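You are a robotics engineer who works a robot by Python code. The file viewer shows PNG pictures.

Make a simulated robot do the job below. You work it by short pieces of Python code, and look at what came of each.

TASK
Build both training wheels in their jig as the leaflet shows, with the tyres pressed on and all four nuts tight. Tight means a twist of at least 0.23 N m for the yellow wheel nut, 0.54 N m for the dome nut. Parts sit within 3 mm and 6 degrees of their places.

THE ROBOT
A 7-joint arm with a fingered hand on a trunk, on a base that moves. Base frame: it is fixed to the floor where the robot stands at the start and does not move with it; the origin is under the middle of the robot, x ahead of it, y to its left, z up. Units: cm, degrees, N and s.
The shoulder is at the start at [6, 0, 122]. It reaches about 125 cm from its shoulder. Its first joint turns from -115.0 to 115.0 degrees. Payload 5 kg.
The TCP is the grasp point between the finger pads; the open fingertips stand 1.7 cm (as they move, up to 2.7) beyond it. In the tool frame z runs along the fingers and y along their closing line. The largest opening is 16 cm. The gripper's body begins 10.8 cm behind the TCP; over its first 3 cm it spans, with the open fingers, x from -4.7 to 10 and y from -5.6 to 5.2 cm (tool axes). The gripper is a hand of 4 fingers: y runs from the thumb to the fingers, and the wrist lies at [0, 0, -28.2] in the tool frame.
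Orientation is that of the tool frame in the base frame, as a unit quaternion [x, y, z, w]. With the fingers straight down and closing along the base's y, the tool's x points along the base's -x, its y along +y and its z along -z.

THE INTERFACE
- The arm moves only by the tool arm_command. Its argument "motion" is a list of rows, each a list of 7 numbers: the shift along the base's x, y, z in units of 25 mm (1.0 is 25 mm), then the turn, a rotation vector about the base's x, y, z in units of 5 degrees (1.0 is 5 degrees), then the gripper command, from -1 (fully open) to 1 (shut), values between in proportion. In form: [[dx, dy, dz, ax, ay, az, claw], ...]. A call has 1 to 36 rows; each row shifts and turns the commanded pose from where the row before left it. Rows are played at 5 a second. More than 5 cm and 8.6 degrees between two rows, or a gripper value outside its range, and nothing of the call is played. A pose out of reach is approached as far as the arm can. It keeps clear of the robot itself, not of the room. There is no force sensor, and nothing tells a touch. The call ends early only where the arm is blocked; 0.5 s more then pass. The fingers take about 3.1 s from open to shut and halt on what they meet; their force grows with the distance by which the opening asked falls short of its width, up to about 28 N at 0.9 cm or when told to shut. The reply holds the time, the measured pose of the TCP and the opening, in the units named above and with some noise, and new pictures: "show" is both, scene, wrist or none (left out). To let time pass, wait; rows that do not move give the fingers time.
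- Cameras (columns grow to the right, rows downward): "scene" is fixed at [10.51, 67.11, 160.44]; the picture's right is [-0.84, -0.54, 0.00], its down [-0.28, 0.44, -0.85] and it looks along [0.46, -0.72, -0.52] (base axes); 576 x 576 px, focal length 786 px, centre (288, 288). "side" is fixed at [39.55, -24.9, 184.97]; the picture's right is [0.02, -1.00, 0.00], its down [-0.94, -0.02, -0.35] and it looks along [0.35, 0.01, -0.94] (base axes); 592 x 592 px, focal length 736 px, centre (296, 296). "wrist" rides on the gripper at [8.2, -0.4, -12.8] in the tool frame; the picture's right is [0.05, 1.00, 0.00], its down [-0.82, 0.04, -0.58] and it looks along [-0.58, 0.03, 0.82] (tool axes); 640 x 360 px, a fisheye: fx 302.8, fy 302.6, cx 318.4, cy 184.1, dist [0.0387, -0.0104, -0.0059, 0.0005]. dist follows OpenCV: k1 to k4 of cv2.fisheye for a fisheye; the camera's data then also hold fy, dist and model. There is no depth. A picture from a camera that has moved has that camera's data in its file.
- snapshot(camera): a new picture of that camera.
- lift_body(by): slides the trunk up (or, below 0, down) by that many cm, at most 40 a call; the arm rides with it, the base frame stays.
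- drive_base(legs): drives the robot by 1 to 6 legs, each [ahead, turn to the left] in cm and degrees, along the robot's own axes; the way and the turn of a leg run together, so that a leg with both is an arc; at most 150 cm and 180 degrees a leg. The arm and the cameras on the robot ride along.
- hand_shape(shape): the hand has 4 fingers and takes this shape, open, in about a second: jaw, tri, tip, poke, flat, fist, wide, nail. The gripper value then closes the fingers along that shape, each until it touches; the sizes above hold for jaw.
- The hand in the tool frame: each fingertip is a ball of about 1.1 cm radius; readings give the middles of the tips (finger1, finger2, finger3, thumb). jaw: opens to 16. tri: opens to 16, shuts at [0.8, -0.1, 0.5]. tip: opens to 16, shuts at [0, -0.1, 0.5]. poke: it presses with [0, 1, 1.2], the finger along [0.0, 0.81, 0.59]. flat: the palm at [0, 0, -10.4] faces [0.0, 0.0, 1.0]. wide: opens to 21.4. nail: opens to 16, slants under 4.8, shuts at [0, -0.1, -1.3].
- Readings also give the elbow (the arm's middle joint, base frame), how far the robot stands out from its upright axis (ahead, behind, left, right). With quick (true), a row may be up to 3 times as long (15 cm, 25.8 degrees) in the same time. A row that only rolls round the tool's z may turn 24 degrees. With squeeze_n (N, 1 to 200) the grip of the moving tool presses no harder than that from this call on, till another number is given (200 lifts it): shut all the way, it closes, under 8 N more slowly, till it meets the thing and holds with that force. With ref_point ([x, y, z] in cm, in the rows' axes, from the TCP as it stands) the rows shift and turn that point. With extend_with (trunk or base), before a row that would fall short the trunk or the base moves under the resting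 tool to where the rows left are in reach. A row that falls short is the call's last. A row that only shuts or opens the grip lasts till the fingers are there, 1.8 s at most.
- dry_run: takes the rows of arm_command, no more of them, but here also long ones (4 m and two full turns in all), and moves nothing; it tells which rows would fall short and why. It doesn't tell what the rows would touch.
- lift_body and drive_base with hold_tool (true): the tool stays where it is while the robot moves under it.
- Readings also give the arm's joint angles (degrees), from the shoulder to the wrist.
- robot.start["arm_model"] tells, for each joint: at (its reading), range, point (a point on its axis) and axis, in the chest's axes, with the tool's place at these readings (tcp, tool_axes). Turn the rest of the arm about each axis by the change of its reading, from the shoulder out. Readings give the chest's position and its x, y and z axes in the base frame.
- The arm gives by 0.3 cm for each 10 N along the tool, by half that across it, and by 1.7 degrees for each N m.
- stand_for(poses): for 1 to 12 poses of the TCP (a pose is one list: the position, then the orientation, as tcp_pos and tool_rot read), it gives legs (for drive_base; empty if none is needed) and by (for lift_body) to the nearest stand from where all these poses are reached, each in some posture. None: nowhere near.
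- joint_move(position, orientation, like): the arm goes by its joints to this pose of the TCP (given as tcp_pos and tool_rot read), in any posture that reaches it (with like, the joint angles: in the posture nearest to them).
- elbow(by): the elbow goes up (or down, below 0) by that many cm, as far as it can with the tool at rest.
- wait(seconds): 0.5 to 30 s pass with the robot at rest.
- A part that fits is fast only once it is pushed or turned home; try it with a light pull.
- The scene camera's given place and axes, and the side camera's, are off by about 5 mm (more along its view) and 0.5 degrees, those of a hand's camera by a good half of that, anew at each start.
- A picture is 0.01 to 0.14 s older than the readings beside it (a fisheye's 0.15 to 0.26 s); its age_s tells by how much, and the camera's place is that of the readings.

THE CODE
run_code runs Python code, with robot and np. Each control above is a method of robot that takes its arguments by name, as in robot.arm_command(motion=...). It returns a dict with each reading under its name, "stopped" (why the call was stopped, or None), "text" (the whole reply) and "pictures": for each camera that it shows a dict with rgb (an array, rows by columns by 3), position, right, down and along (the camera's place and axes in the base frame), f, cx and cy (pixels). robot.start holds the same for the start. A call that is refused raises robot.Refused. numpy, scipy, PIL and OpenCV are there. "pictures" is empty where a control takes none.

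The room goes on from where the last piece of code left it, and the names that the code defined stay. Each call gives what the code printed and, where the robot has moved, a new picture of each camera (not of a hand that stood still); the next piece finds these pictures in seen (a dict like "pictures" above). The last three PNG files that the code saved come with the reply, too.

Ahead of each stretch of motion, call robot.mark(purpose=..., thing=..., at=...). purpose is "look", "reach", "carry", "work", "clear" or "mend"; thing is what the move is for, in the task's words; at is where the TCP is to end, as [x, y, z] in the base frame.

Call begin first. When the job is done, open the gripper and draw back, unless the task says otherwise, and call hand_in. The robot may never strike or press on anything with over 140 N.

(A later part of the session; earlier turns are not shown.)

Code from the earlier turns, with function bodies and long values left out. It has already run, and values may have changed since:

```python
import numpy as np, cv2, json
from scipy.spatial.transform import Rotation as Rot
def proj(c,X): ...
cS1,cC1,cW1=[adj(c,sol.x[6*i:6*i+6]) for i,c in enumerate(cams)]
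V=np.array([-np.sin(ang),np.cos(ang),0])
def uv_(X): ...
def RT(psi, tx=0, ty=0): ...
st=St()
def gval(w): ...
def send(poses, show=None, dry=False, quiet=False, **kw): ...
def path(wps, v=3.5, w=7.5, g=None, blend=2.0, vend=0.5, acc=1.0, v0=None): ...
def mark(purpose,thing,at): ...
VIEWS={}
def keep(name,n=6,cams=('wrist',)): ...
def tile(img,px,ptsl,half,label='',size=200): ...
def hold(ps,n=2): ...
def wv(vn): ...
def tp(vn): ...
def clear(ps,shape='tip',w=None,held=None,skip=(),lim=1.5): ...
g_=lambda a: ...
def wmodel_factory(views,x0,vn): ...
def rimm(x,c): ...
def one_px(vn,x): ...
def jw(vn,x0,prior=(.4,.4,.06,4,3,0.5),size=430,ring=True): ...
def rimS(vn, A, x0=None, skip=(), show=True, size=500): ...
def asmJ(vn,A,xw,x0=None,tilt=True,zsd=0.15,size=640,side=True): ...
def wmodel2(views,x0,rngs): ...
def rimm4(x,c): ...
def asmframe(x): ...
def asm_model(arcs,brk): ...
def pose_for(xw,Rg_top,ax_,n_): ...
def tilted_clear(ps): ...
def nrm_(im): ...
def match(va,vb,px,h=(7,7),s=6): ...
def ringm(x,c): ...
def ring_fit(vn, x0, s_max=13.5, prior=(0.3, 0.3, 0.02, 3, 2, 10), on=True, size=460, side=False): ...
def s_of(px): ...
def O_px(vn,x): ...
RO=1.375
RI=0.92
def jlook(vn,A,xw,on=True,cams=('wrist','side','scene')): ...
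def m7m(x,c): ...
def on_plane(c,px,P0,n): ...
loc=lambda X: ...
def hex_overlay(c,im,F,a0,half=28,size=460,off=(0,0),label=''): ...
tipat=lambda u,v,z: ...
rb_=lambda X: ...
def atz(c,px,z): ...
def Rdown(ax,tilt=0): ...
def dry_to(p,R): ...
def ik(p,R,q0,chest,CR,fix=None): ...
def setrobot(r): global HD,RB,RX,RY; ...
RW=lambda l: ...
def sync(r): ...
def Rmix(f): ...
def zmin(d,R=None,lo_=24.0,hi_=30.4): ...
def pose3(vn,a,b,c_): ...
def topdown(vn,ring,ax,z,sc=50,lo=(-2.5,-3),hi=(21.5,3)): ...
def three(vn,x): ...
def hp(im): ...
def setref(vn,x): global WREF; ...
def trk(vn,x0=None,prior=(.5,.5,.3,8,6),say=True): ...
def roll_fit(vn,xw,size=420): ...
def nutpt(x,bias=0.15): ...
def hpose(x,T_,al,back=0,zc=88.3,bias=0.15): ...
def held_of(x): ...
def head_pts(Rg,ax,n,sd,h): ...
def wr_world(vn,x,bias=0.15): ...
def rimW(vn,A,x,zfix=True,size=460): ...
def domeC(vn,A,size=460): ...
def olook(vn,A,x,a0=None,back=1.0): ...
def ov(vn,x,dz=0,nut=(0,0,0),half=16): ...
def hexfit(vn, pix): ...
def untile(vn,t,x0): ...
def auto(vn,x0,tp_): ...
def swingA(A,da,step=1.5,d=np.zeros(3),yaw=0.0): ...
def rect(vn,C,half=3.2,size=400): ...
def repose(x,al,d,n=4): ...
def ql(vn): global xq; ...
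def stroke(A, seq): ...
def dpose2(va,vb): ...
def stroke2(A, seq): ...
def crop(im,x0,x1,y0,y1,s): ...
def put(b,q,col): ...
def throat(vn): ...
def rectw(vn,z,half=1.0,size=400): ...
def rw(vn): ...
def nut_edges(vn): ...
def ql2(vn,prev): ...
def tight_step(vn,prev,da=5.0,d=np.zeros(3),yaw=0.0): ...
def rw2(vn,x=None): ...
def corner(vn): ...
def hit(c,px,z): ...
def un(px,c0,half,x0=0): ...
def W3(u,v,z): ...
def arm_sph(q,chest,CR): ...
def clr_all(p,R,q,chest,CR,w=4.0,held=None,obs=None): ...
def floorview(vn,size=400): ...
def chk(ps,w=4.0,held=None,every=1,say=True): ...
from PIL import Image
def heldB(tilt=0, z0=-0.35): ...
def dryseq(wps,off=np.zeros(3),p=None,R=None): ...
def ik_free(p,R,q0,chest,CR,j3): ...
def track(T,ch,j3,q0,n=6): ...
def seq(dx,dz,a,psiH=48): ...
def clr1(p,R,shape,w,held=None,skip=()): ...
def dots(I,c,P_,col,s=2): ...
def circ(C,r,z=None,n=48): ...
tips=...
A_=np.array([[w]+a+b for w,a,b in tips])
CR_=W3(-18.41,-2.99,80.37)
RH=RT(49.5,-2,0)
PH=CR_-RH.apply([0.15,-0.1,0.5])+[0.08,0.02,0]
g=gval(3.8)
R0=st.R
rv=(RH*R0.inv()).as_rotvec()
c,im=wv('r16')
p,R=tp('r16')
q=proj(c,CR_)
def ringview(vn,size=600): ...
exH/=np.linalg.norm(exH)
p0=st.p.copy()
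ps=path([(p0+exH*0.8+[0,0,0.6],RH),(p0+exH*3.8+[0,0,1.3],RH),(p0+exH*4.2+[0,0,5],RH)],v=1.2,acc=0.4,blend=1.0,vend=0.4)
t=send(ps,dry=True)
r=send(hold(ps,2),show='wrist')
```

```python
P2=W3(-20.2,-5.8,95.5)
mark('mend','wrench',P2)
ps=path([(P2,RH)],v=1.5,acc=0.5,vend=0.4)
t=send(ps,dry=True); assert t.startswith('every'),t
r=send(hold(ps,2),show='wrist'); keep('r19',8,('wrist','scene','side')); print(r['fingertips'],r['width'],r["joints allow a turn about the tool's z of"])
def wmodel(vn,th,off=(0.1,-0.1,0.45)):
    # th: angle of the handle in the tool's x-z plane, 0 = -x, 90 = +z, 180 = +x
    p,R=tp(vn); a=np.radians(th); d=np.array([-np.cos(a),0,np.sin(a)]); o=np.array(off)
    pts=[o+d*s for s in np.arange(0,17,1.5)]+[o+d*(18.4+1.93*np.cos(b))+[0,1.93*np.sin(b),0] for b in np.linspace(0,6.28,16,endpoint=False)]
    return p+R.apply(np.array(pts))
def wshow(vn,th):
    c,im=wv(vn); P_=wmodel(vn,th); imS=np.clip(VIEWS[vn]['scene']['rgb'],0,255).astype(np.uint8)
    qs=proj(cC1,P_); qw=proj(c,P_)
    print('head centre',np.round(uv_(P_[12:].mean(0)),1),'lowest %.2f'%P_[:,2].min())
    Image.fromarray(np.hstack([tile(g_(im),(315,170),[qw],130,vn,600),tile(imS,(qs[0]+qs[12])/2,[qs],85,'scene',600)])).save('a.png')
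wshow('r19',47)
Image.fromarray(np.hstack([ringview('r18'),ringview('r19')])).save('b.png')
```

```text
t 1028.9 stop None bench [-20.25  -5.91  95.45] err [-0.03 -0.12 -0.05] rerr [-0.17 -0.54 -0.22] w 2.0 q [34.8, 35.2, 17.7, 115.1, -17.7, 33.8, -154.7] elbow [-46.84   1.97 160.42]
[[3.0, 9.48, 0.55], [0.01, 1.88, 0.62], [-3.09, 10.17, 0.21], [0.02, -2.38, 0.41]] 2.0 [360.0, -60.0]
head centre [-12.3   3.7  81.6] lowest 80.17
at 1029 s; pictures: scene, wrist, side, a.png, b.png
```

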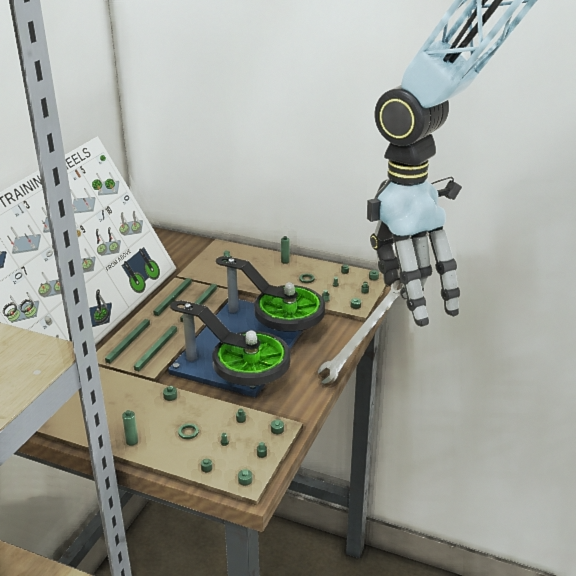

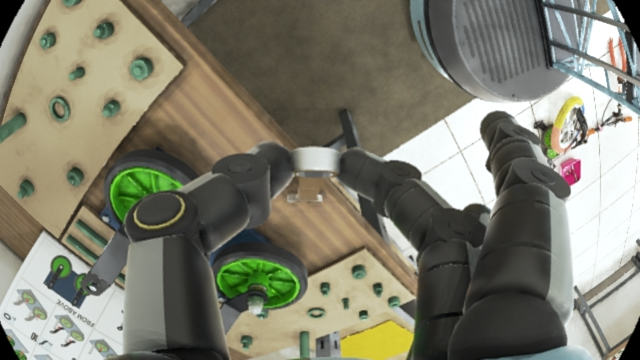

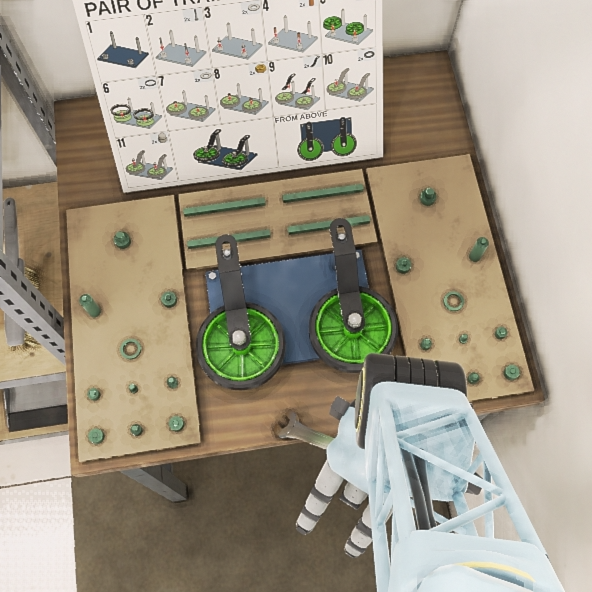

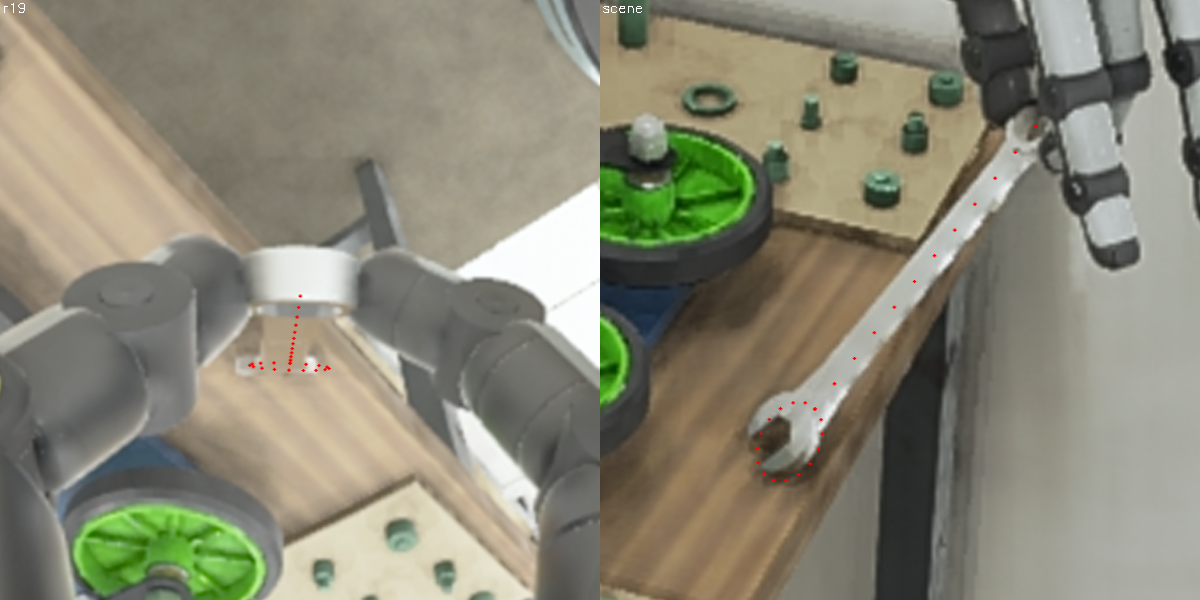

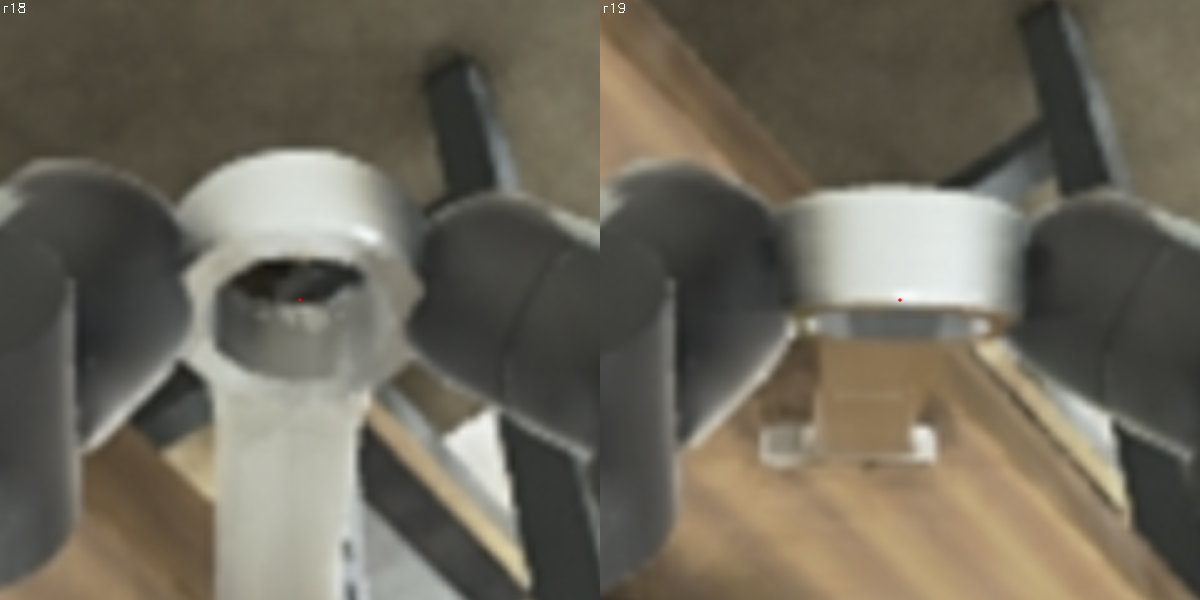

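```python
R3=RT(62,-2,0)
P3=W3(-14.5,-6.0,102.2)
mark('mend','wrench',P3)
ps=path([(W3(-18,-5.8,98.3),RT(54,-2,0)),(W3(-15.5,-5.9,100.5),RT(59,-2,0)),(P3,R3)],v=1.0,acc=0.4,vend=0.3,blend=1.0)
t=send(ps,dry=True); assert t.startswith('every'),t
r=send(hold(ps,3),show='wrist'); keep('r20',8,('wrist','scene','side')); print(r['fingertips'],r['width'],r["joints allow a turn about the tool's z of"])
wshow('r20',80)
Image.fromarray(np.hstack([ringview('r19'),ringview('r20')])).save('b.png')
```

```text
t 1031.8 stop None bench [-14.65  -6.01 102.17] err [-0.15 -0.03 -0.03] rerr [-0.15 -0.41 -0.36] w 2.02 q [38.1, 34.6, 26.4, 106.3, -20.7, 45.5, -162.6] elbow [-47.66   1.27 160.62]
[[3.0, 9.48, 0.55], [0.02, 1.78, 0.57], [-2.99, 10.32, 0.18], [0.03, -2.18, 0.32]] 2.02 [360.0, -40.0]
head centre [-13.5  -3.1  83.6] lowest 81.71
at 1032 s; pictures: scene, wrist, side, a.png, b.png
```

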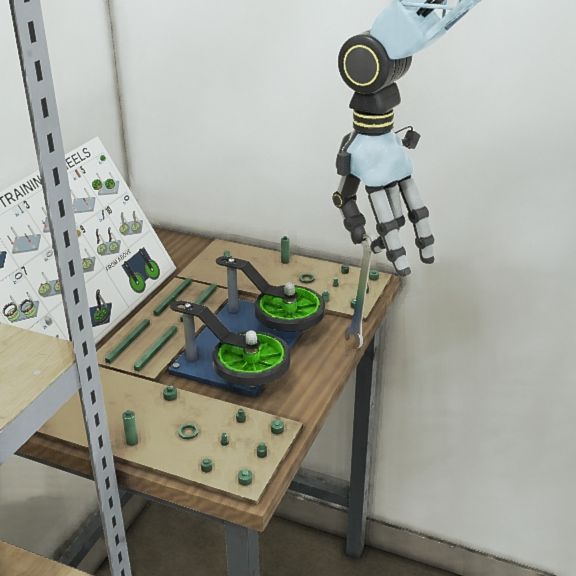

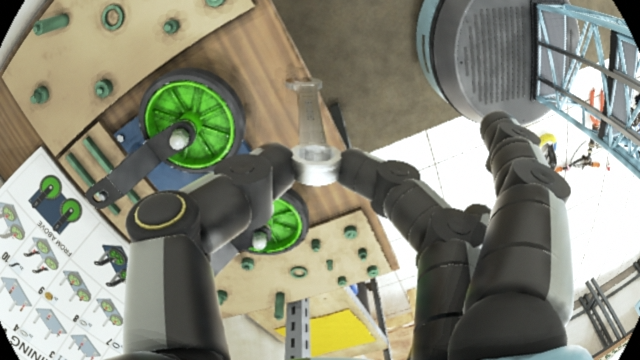

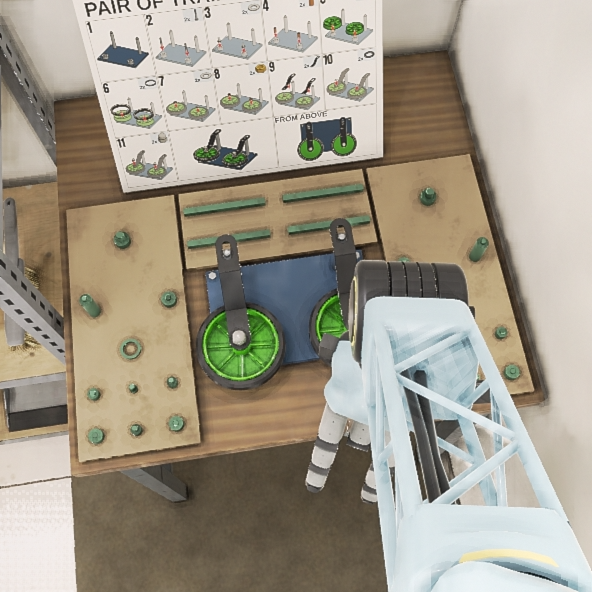

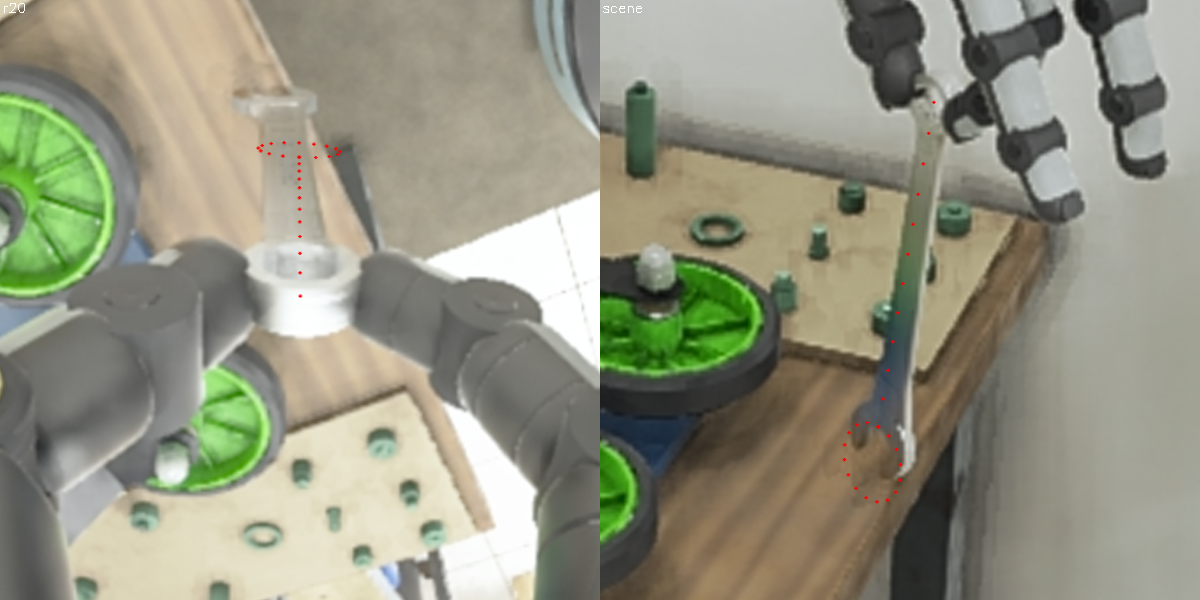

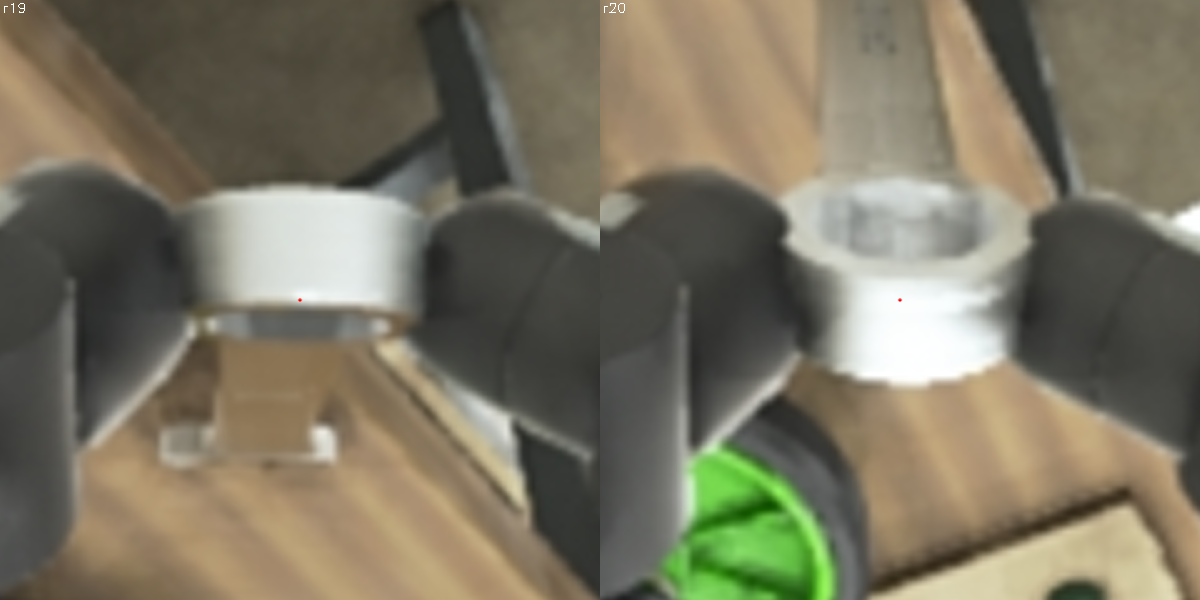

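```python
RO_=np.array([0.17,-0.1,0.5])
def tcp_for(ring,R): return ring-R.apply(RO_)
for ty in (35,45,52):
    for u,v in ((-10.6,9.5),(-11.2,10.0),(-11.6,10.0),(-11.6,10.6),(-12.0,10.0)):
        for tx in (0,4):
            R=RT(91,0,ty); R=Rot.from_rotvec(-V*tx,degrees=True)*R
            p=tcp_for(W3(u,v,81.55),R)
            print(ty,u,v,tx,'wrist u %.1f'%uv_(p+R.apply([0,0,-28]))[0],[(c[1],c[0][0],c[0][1]) for c in clr1(p,R,'tip',3.3)[:4]])
```

```text
35 -10.6 9.5 0 wrist u -11.0 [('asmL', -1.5, 'thumb'), ('table', 0.71, 'thumb'), ('jig', 2.26, 'thumb')]
35 -10.6 9.5 4 wrist u -12.6 [('asmL', -1.25, 'thumb'), ('table', 0.55, 'f2')]
35 -11.2 10.0 0 wrist u -11.6 [('asmL', -0.73, 'thumb'), ('table', 0.71, 'thumb')]
35 -11.2 10.0 4 wrist u -13.2 [('asmL', -0.47, 'thumb'), ('table', 0.55, 'f2')]
35 -11.6 10.0 0 wrist u -12.0 [('asmL', -0.45, 'thumb'), ('table', 0.71, 'thumb')]
35 -11.6 10.0 4 wrist u -13.6 [('asmL', -0.18, 'thumb'), ('table', 0.59, 'f2')]
35 -11.6 10.6 0 wrist u -12.0 [('asmL', -0.01, 'thumb'), ('table', 0.71, 'thumb')]
35 -11.6 10.6 4 wrist u -13.6 [('asmL', 0.23, 'thumb'), ('table', 0.59, 'f2')]
35 -12.0 10.0 0 wrist u -12.4 [('asmL', -0.17, 'thumb'), ('table', 0.71, 'thumb')]
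35 -12.0 10.0 4 wrist u -14.0 [('asmL', 0.11, 'thumb'), ('table', 0.77, 'f2')]
45 -10.6 9.5 0 wrist u -11.1 [('asmL', -0.99, 'thumb'), ('table', 0.69, 'thumb'), ('jig', 2.01, 'thumb')]
45 -10.6 9.5 4 wrist u -12.5 [('asmL', -0.83, 'thumb'), ('table', 0.53, 'f2'), ('jig', 2.35, 'thumb')]
45 -11.2 10.0 0 wrist u -11.7 [('asmL', -0.21, 'thumb'), ('table', 0.69, 'thumb'), ('jig', 2.44, 'thumb')]
45 -11.2 10.0 4 wrist u -13.1 [('asmL', -0.05, 'thumb'), ('table', 0.53, 'f2')]
45 -11.6 10.0 0 wrist u -12.1 [('asmL', 0.07, 'thumb'), ('table', 0.69, 'thumb')]
45 -11.6 10.0 4 wrist u -13.5 [('asmL', 0.24, 'thumb'), ('table', 0.58, 'f2')]
45 -11.6 10.6 0 wrist u -12.1 [('asmL', 0.49, 'thumb'), ('table', 0.69, 'thumb')]
45 -11.6 10.6 4 wrist u -13.5 [('table', 0.58, 'f2'), ('asmL', 0.65, 'thumb')]
45 -12.0 10.0 0 wrist u -12.5 [('asmL', 0.35, 'thumb'), ('table', 0.69, 'thumb')]
45 -12.0 10.0 4 wrist u -13.9 [('asmL', 0.54, 'thumb'), ('table', 0.76, 'f2')]
52 -10.6 9.5 0 wrist u -11.1 [('asmL', -0.76, 'thumb'), ('table', 0.67, 'thumb'), ('jig', 1.75, 'thumb'), ('pegBpinL', 2.45, 'back')]
52 -10.6 9.5 4 wrist u -12.3 [('asmL', -0.63, 'thumb'), ('table', 0.53, 'f2'), ('jig', 2.11, 'thumb')]
52 -11.2 10.0 0 wrist u -11.7 [('asmL', 0.02, 'thumb'), ('table', 0.67, 'thumb'), ('jig', 2.23, 'thumb'), ('pegBpinL', 2.32, 'palm')]
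52 -11.2 10.0 4 wrist u -12.9 [('asmL', 0.15, 'thumb'), ('table', 0.53, 'f2'), ('pegBpinL', 2.41, 'palm')]
52 -11.6 10.0 0 wrist u -12.1 [('asmL', 0.32, 'thumb'), ('table', 0.67, 'thumb'), ('pegBpinL', 2.21, 'palm')]
52 -11.6 10.0 4 wrist u -13.3 [('asmL', 0.45, 'thumb'), ('table', 0.57, 'f2'), ('pegBpinL', 2.33, 'palm')]
52 -11.6 10.6 0 wrist u -12.1 [('table', 0.67, 'thumb'), ('asmL', 0.72, 'thumb'), ('pegBpinL', 2.01, 'palm'), ('dpegL', 2.23, 'thumb')]
52 -11.6 10.6 4 wrist u -13.3 [('table', 0.57, 'f2'), ('asmL', 0.84, 'thumb'), ('pegBpinL', 2.14, 'palm')]
52 -12.0 10.0 0 wrist u -12.5 [('asmL', 0.61, 'thumb'), ('table', 0.67, 'thumb'), ('pegBpinL', 2.13, 'palm')]
52 -12.0 10.0 4 wrist u -13.7 [('table', 0.75, 'f2'), ('asmL', 0.76, 'thumb'), ('pegBpinL', 2.29, 'palm')]
at 1032 s; pictures: none, as the robot has not moved
```

```python
RL=Rot.from_rotvec(-V*2.0,degrees=True)*RT(93,0,47)
ringF2=np.array([-12.2,11.0,81.5]); dirL=np.array([np.cos(np.radians(93)),np.sin(np.radians(93)),0])
def ringat(d,z): # d: distance before the end along the wrench's line
    q=ringF2-dirL*d; return W3(q[0],q[1],z)
def swing():
    r0=st.p+st.R.apply(RO_); r1=ringat(22.3,100.95); n=13; ps=[]
    rv=(RL*st.R.inv()).as_rotvec()
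    for i in range(1,n+1):
        f=0.5-0.5*np.cos(np.pi*i/n); R=Rot.from_rotvec(rv*f)*st.R
        rr=r0+(r1-r0)*f; rr[2]=r0[2]+(r1[2]-r0[2])*f**2
        ps.append((tcp_for(rr,R),R,1.0))
    return ps
psS=swing(); print(max((b[1]*a[1].inv()).magnitude()*57.3 for a,b in zip(psS,psS[1:])))
def lay(d0=22.3):
    ps=[]
    for d,h in ((d0-0.4,20.55),(d0-1.2,20.35),(d0-2.4,20.15),(d0-3.8,19.9),(d0-5.3,19.62),(d0-6.8,19.3)): ps.append((tcp_for(ringat(d,80.23+h),RL),RL,1.0))
    A=list(ps); ps=[]
    L=20.3; piv=d0-2.0
    for th in (20,25,31,37,43,49,55,61,67,72,77,81,84,85.7,86.4):
        a=np.radians(th); ps.append((tcp_for(ringat(piv-L*np.sin(a)-0.05,80.23+L*np.cos(a)),RL),RL,1.0))
    return A,ps
psA,psB=lay()
for p,R,g in psA+psB: print(np.round(uv_(p+R.apply(RO_)),2),end=' ')
print(); print(clear(psS+psA+psB,'tip',2.2,None,(),lim=3)[:6]); print(clr1(psB[-1][0],RL,'tip',3.4))
print(send(psS+psA+psB,dry=True)[:300]); chk(psS+psA+psB,2.2,None,every=2)
```

```text
6.754549097561903
[-11.05 -10.87 100.78] [-11.1  -10.07 100.58] [-11.16  -8.87 100.38] [-11.23  -7.47 100.13] [-11.31  -5.98  99.85] [-11.39  -4.48  99.53] [-11.5   -2.29  99.31] [-11.59  -0.65  98.63] [-11.69   1.22  97.63] [-11.78   2.98  96.44] [-11.86   4.6   95.08] [-11.94   6.08  93.55] [-12.01   7.38  91.87] [-12.07   8.51  90.07] [-12.12   9.44  88.16] [-12.15  10.06  86.5 ] [-12.18  10.53  84.8 ] [-12.19  10.8   83.41] [-12.2   10.94  82.35] [-12.2   10.99  81.75] [-12.2   11.01  81.5 ] 
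[((0.66, 'f2', 33), 'table'), ((1.69, 'thumb', 30), 'asmL'), ((2.58, 'thumb', 33), 'pegAL'), ((2.63, 'thumb', 33), 'trayL'), ((2.79, 'thumb', 33), 'pegApinL'), ((2.9, 'thumb', 33), 'dpegL')]
[((0.74, 'thumb', 0), 'table'), ((1.53, 'thumb', 0), 'asmL')]
every row is in reach
fingertips at the last pose, as now bent (base frame): [[48.5, -19.7, 83.1], [55.6, -16.0, 81.2], [46.9, -15.6, 78.9], [59.5, -14.9, 81.6]]
[((-7.9, 32), ('stuff', 'thumb')), ((1.3, 32), ('top', 'f2')), ((4.7, 32), ('apron', 'thumb')), ((6.4, 18), ('stuff', 'f2')), ((10.4, 32), ('legL', 'back')), ((18.4, 0), ('wall', 'cam')), ((20.6, 12), ('wall', 'idle'))] q end [  4.  61.  26. 113. -91.  70. -99.] err 0.00
at 1032 s; pictures: scene, wrist, side
```

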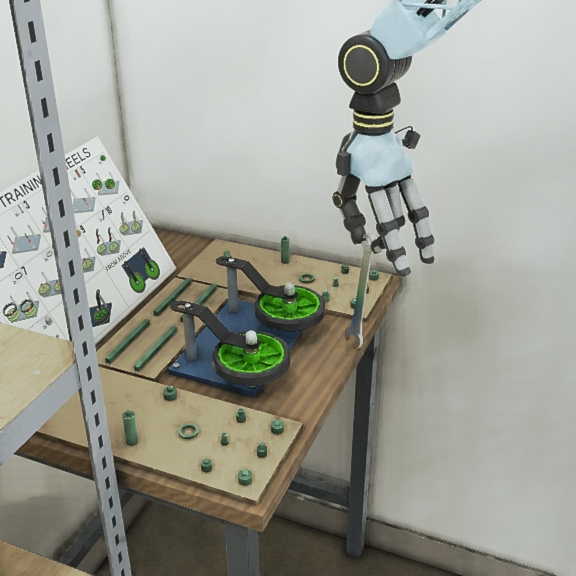

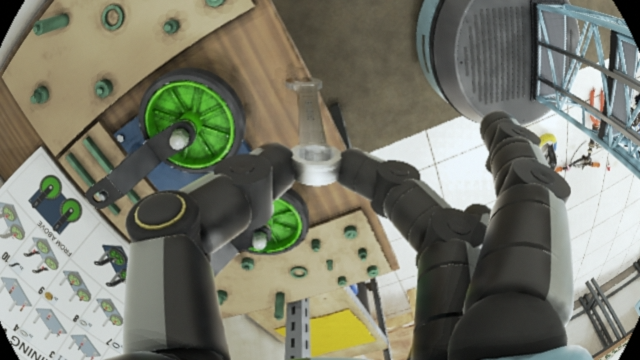

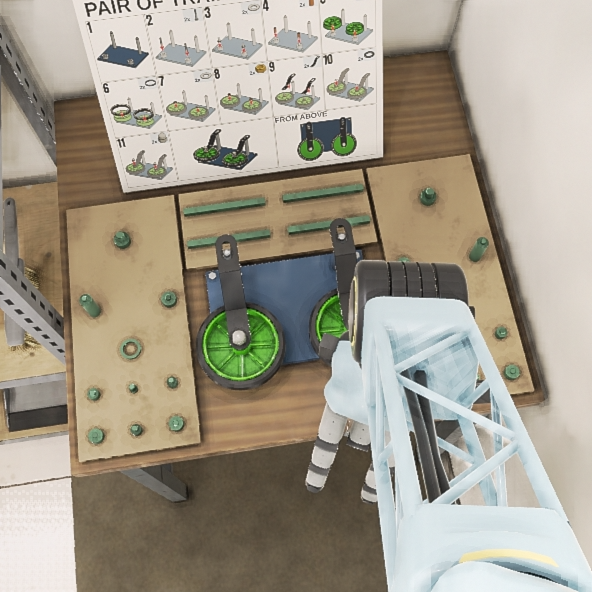

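```python
ringF2=np.array([-11.9,10.7,81.5]); psS=swing()
mark('mend','wrench',psS[-1][0])
t=send(psS,dry=True); assert t.startswith('every'),t
r=send(hold(psS,3),show='wrist'); keep('r21',8,('wrist','scene','side')); print(r['fingertips'],r['width'])
def wmodel(vn,th,ph=0,off=(0.17,-0.1,0.5)):
    p,R=tp(vn); a=np.radians(th); d=np.array([-np.cos(a),-np.tan(np.radians(ph)),np.sin(a)]); d/=np.linalg.norm(d); o=np.array(off)
    pts=[o+d*s for s in np.arange(0,17,1.5)]+[o+d*(18.4+1.93*np.cos(b))+[0,1.93*np.sin(b),0] for b in np.linspace(0,6.28,16,endpoint=False)]
    return p+R.apply(np.array(pts))
def wshow(vn,th,ph=0):
    c,im=wv(vn); P_=wmodel(vn,th,ph); imS=np.clip(VIEWS[vn]['scene']['rgb'],0,255).astype(np.uint8)
    qs=proj(cC1,P_); qw=proj(c,P_)
    print('ring',np.round(uv_(P_[0]),2),'head centre',np.round(uv_(P_[12:].mean(0)),1),'lowest %.2f'%P_[:,2].min())
    Image.fromarray(np.hstack([tile(g_(im),(315,130),[qw],130,vn,600),tile(imS,(qs[0]+qs[12])/2,[qs],85,'scene',600)])).save('a.png')
wshow('r21',47,2)
Image.fromarray(np.hstack([ringview('r20'),ringview('r21')])).save('b.png')
```

```text
t 1035.1 stop None bench [-11.02 -11.16 100.97] err [-0.14 -0.09 -0.19] rerr [ 0.15 -0.16  0.29] w 2.02 q [3.6, 37.3, -0.2, 114.6, -81.1, 44.3, -126.6] elbow [-37.67  15.63 158.99]
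[[3.0, 9.48, 0.55], [0.02, 1.78, 0.57], [-2.99, 10.32, 0.18], [0.03, -2.18, 0.32]] 2.02
ring [-10.88 -11.64 100.76] head centre [ -9.5 -12.8  82.5] lowest 80.53
at 1035 s; pictures: scene, wrist, side, a.png, b.png
```

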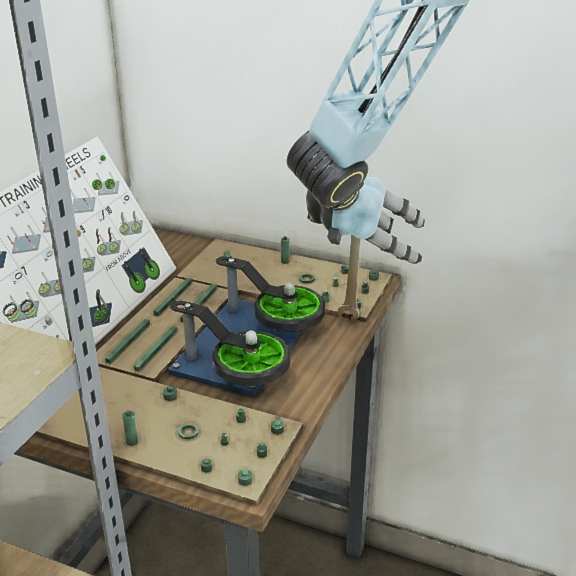

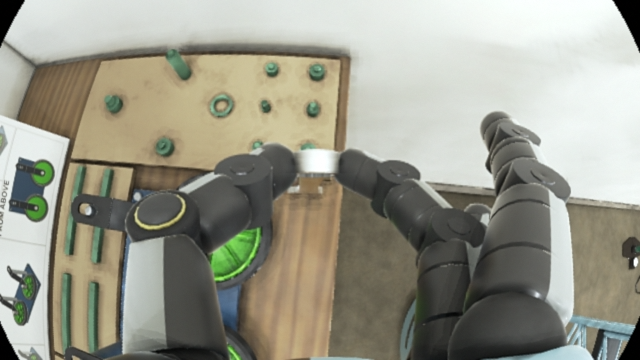

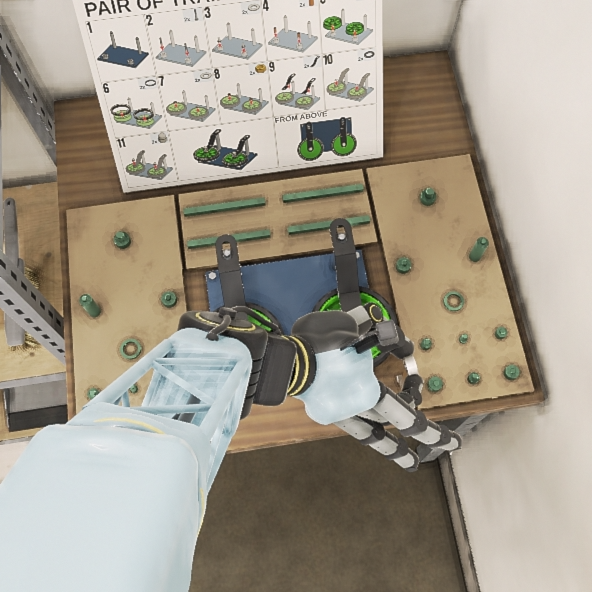

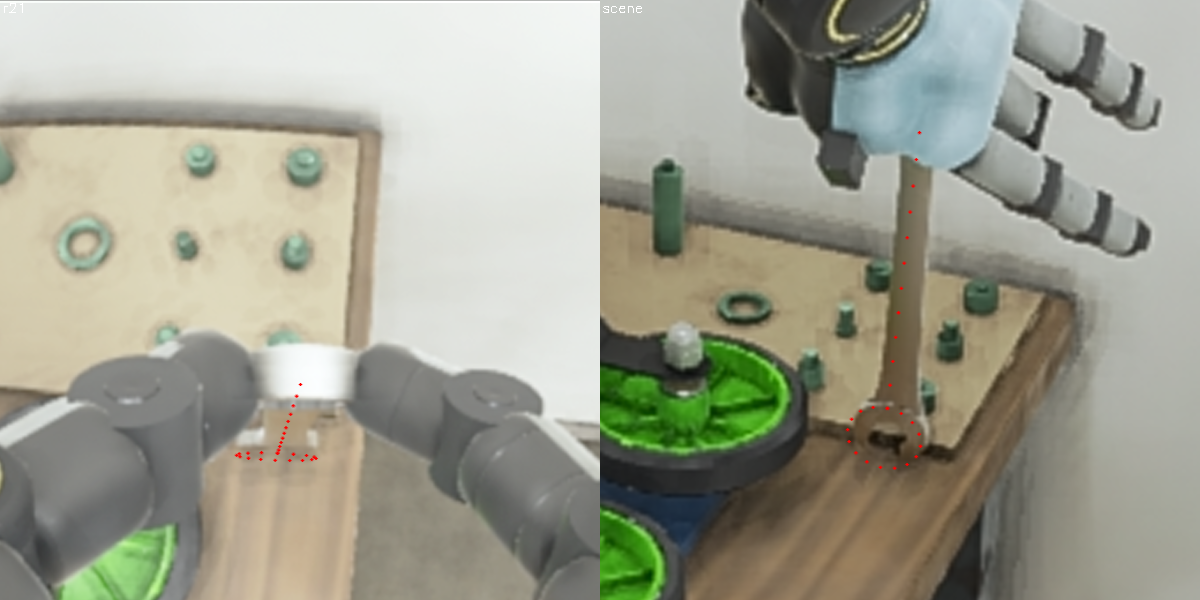

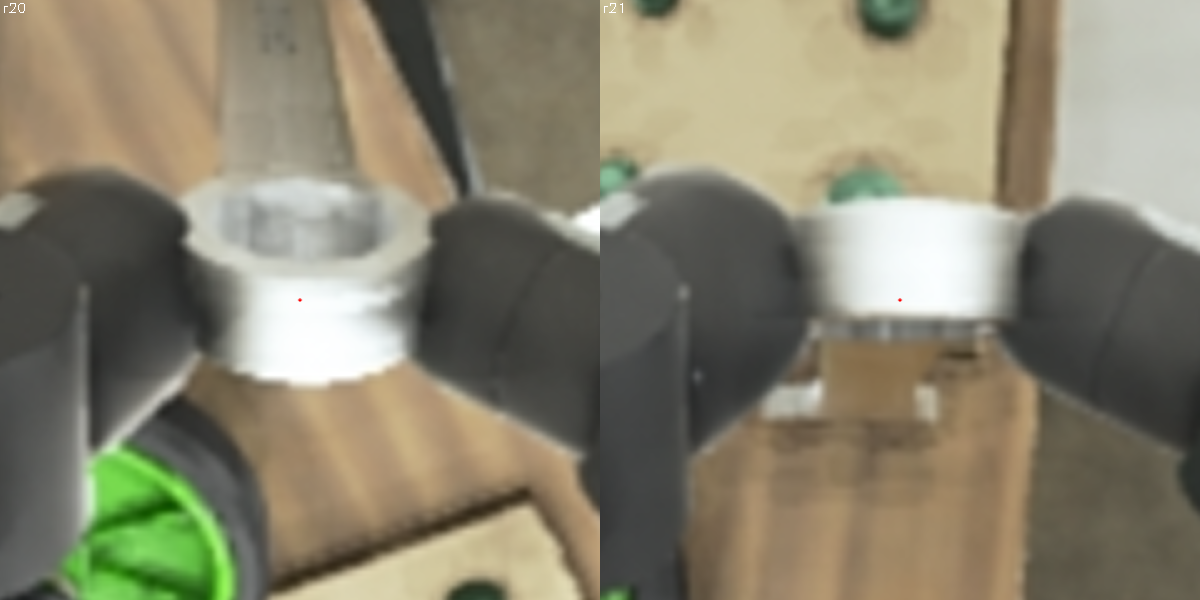

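```python
psA,psB=lay()
mark('mend','wrench',psB[-1][0])
ps=psA+psB[:7]
t=send(ps,dry=True); assert t.startswith('every'),t
r=send(hold(ps,2),show='wrist'); keep('r22',8,('wrist','scene','side')); print(r['fingertips'],r['width'])
wshow('r22',43+55,2)
Image.fromarray(np.hstack([ringview('r21'),ringview('r22')])).save('b.png')
```

```text
t 1038.2 stop None bench [-12.07   7.52  92.16] err [-0.21 -0.08  0.08] rerr [ 0.09 -0.16  0.21] w 2.03 q [-10.4, 45.5, 5.0, 117.0, -77.5, 52.5, -109.5] elbow [-31.72  24.09 153.88]
[[3.0, 9.48, 0.55], [0.02, 1.78, 0.57], [-2.99, 10.32, 0.18], [0.03, -2.18, 0.32]] 2.03
ring [-11.93   7.04  91.95] head centre [-10.1  -7.9  81.4] lowest 80.35
at 1038 s; pictures: scene, wrist, side, a.png, b.png
```

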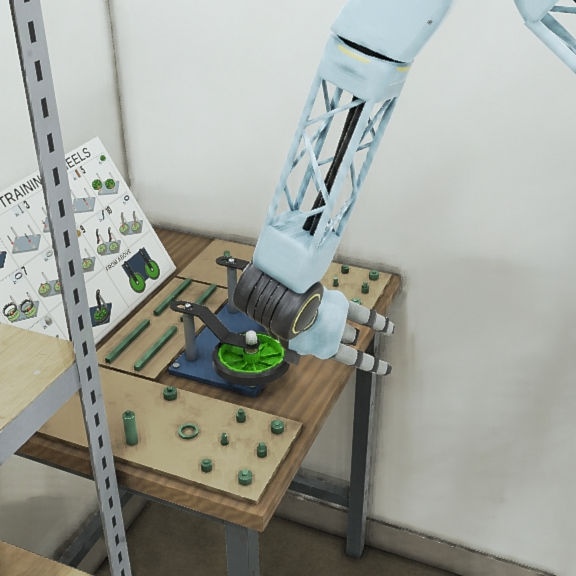

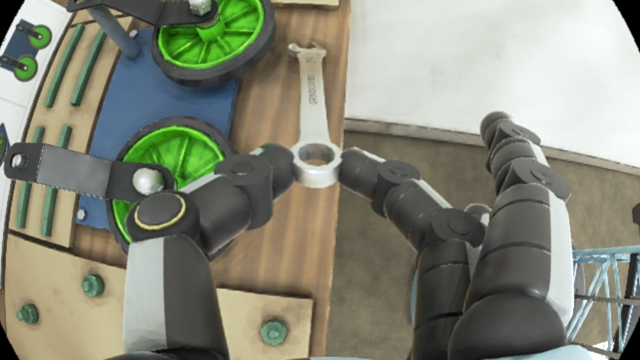

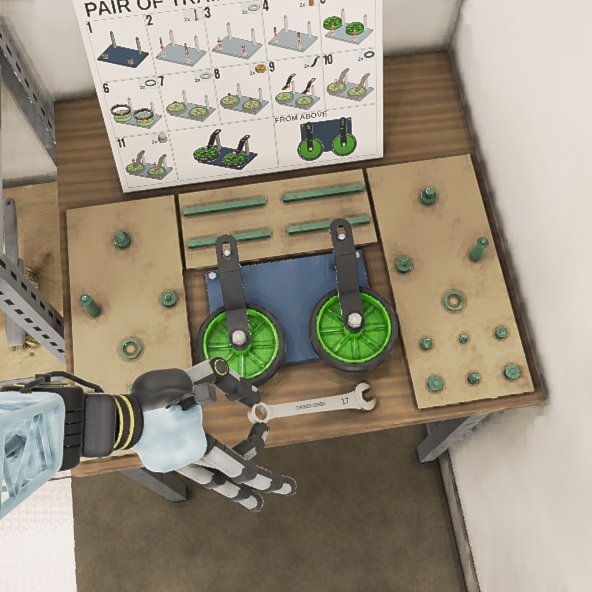

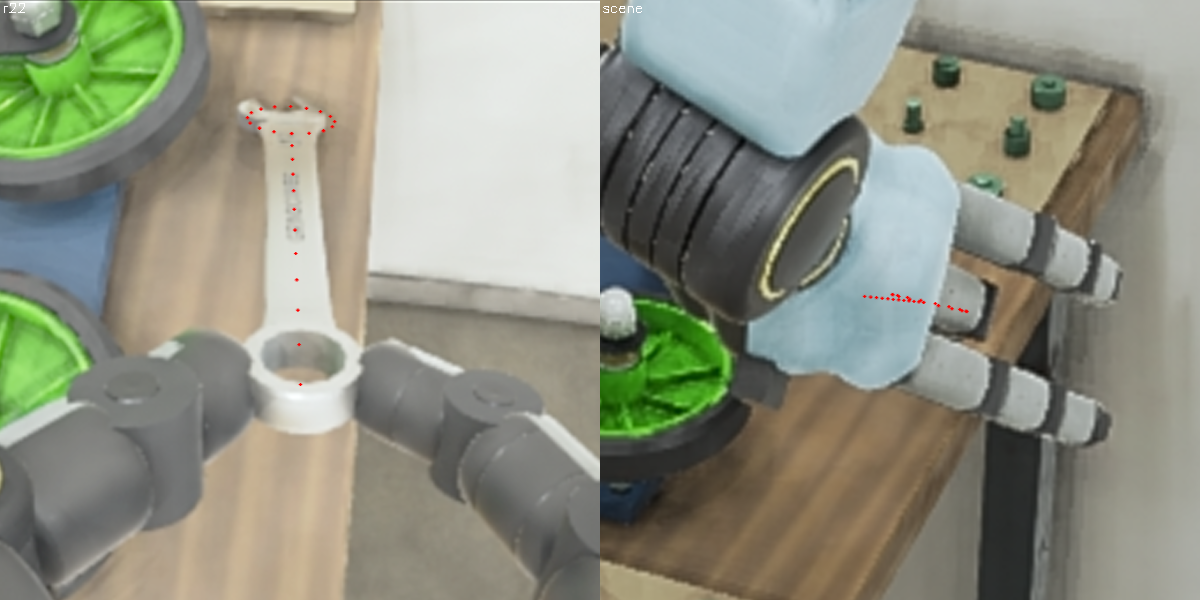

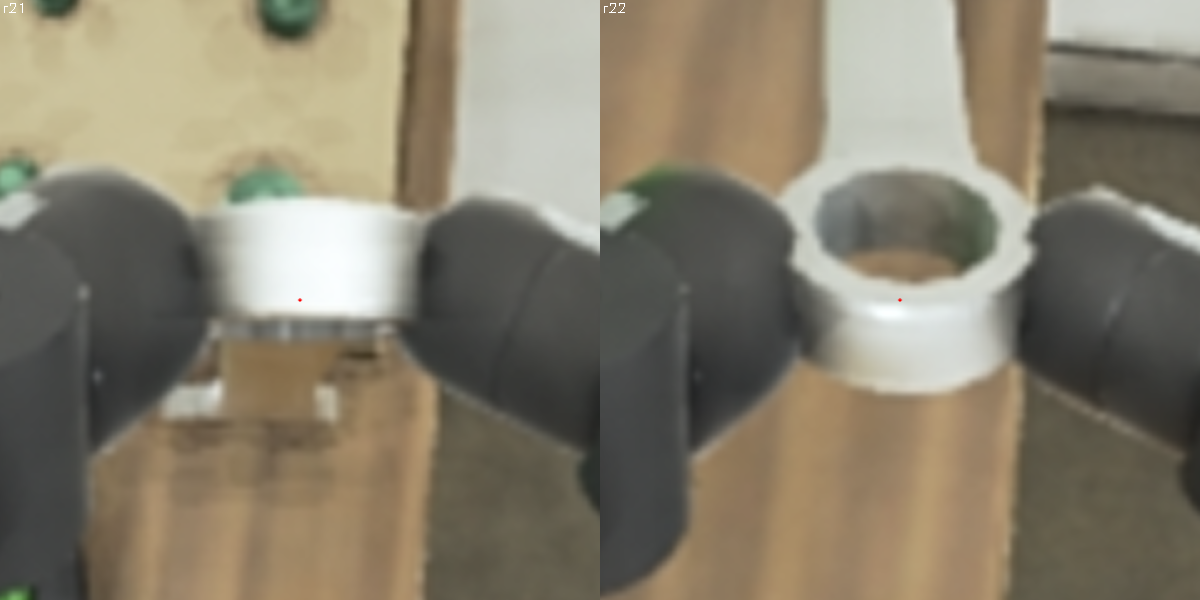

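```python
RL0=RT(93,0,47); rv=(RL0*RL.inv()).as_rotvec(); ps=[]
rest=psB[7:]
for i,(p,R,g) in enumerate(rest):
    f=min(1,(i+1)/(len(rest)-2)); R1=Rot.from_rotvec(rv*f)*RL
    ps.append((tcp_for(p+R.apply(RO_),R1),R1,1.0))
ps=[(st.p*0.6+ps[0][0]*0.4,RL,1.0)]+ps
print(clear(ps,'tip',2.2,None,(),lim=3)[:4],clr1(ps[-1][0],RL0,'tip',3.4))
t=send(ps,dry=True); assert t.startswith('every'),t; print(t)
r=send(hold(ps,2),show='wrist'); keep('r23',8,('wrist','scene','side')); print(r['fingertips'],r['width'])
wshow('r23',43+87,2)
```

```text
[((0.63, 'thumb', 8), 'table'), ((1.2, 'thumb', 5), 'asmL'), ((2.7, 'thumb', 8), 'trayL'), ((2.75, 'thumb', 8), 'dpegL')] [((0.63, 'thumb', 0), 'table'), ((1.04, 'thumb', 0), 'asmL')]
every row is in reach
fingertips at the last pose, as now bent (base frame): [[48.9, -19.9, 83.5], [56.0, -16.3, 81.3], [47.2, -15.9, 79.3], [59.8, -15.2, 81.5]]
t 1040.5 stop None bench [-12.17  11.12  81.83] err [-0.13 -0.09  0.1 ] rerr [ 0.2  -0.56  0.07] w 1.85 q [-14.4, 57.2, 4.5, 111.8, -78.5, 52.2, -103.1] elbow [-26.14  27.13 145.44]
[[3.0, 9.48, 0.55], [0.02, 1.78, 0.57], [-2.99, 10.32, 0.18], [-0.04, -2.21, 0.43]] 1.85
ring [-12.04  10.65  81.61] head centre [-10.4  -7.7  80.6] lowest 80.53
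at 1041 s; pictures: scene, wrist, side, a.png
```

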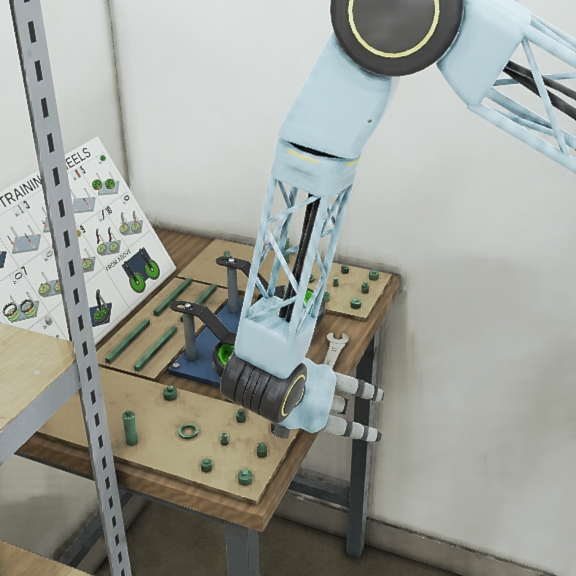

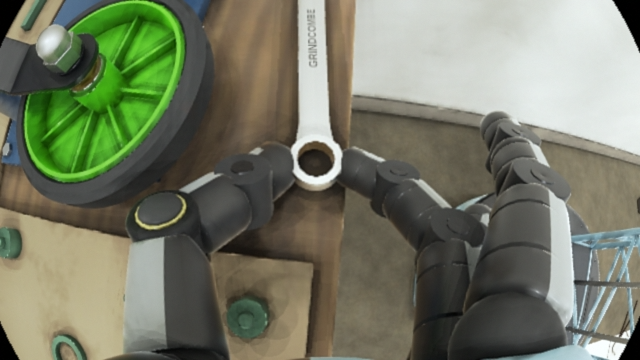

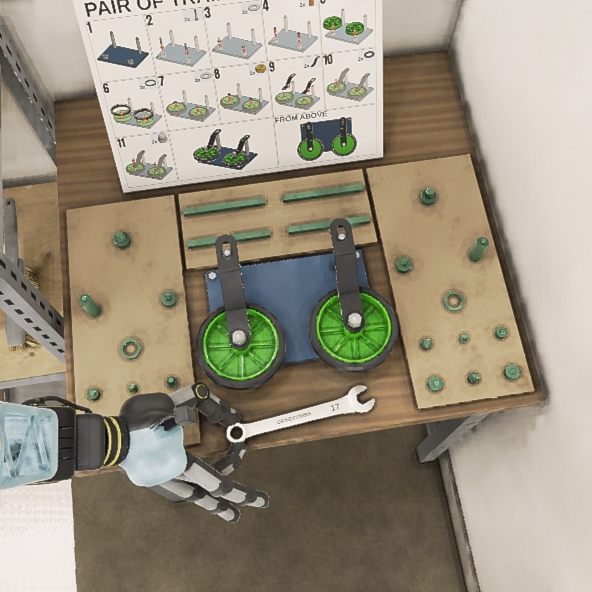

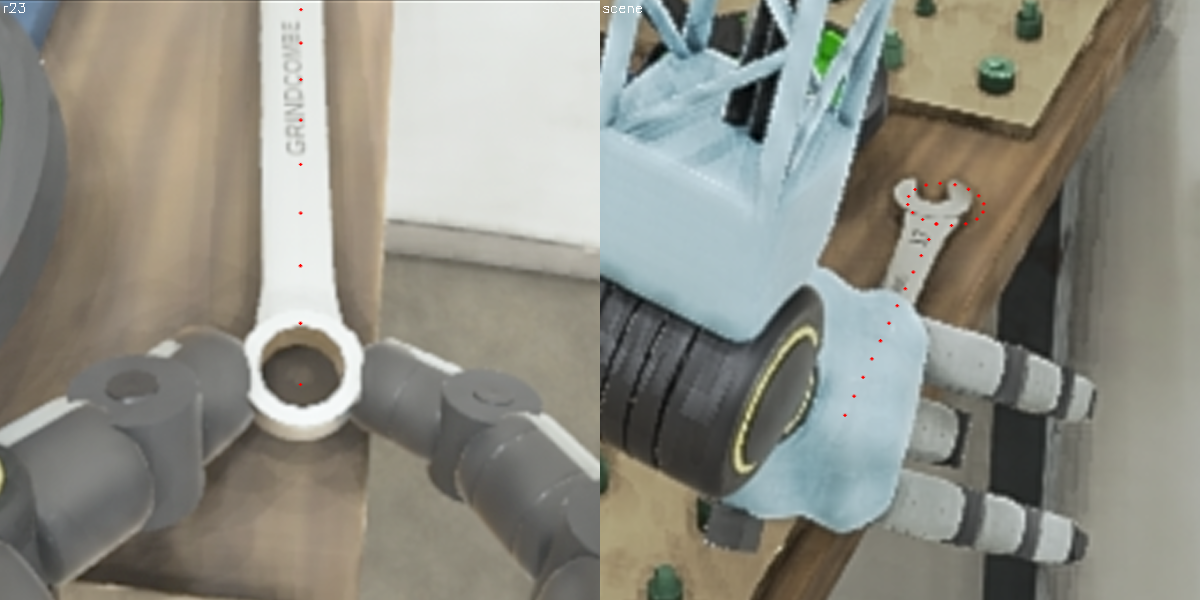

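```python
p0=st.p-[0,0,0.2]
mark('clear','wrench',W3(-32,3,91))
r=send([(p0,st.R,1.0),(p0,st.R,1.0),(p0,st.R,gval(3.4)),(p0,st.R,gval(3.4))],show='wrist'); keep('r24',6,('wrist','side')); print(r['fingertips'],r['width'])
Image.fromarray(np.hstack([ringview('r23'),ringview('r24')])).save('b.png')
```

```text
t 1042.6 stop None bench [-12.29  11.21  81.69] err [-0.26 -0.02  0.17] rerr [ 0.31 -0.85  0.04] w 3.98 q [-14.5, 57.2, 4.4, 111.9, -78.7, 52.1, -102.5] elbow [-26.28  27.16 145.24]
[[2.97, 12.48, -1.35], [0.03, 2.77, 0.65], [-2.91, 12.38, -1.32], [-0.05, -3.36, 0.41]] 3.98
at 1043 s; pictures: scene, wrist, side, b.png
```

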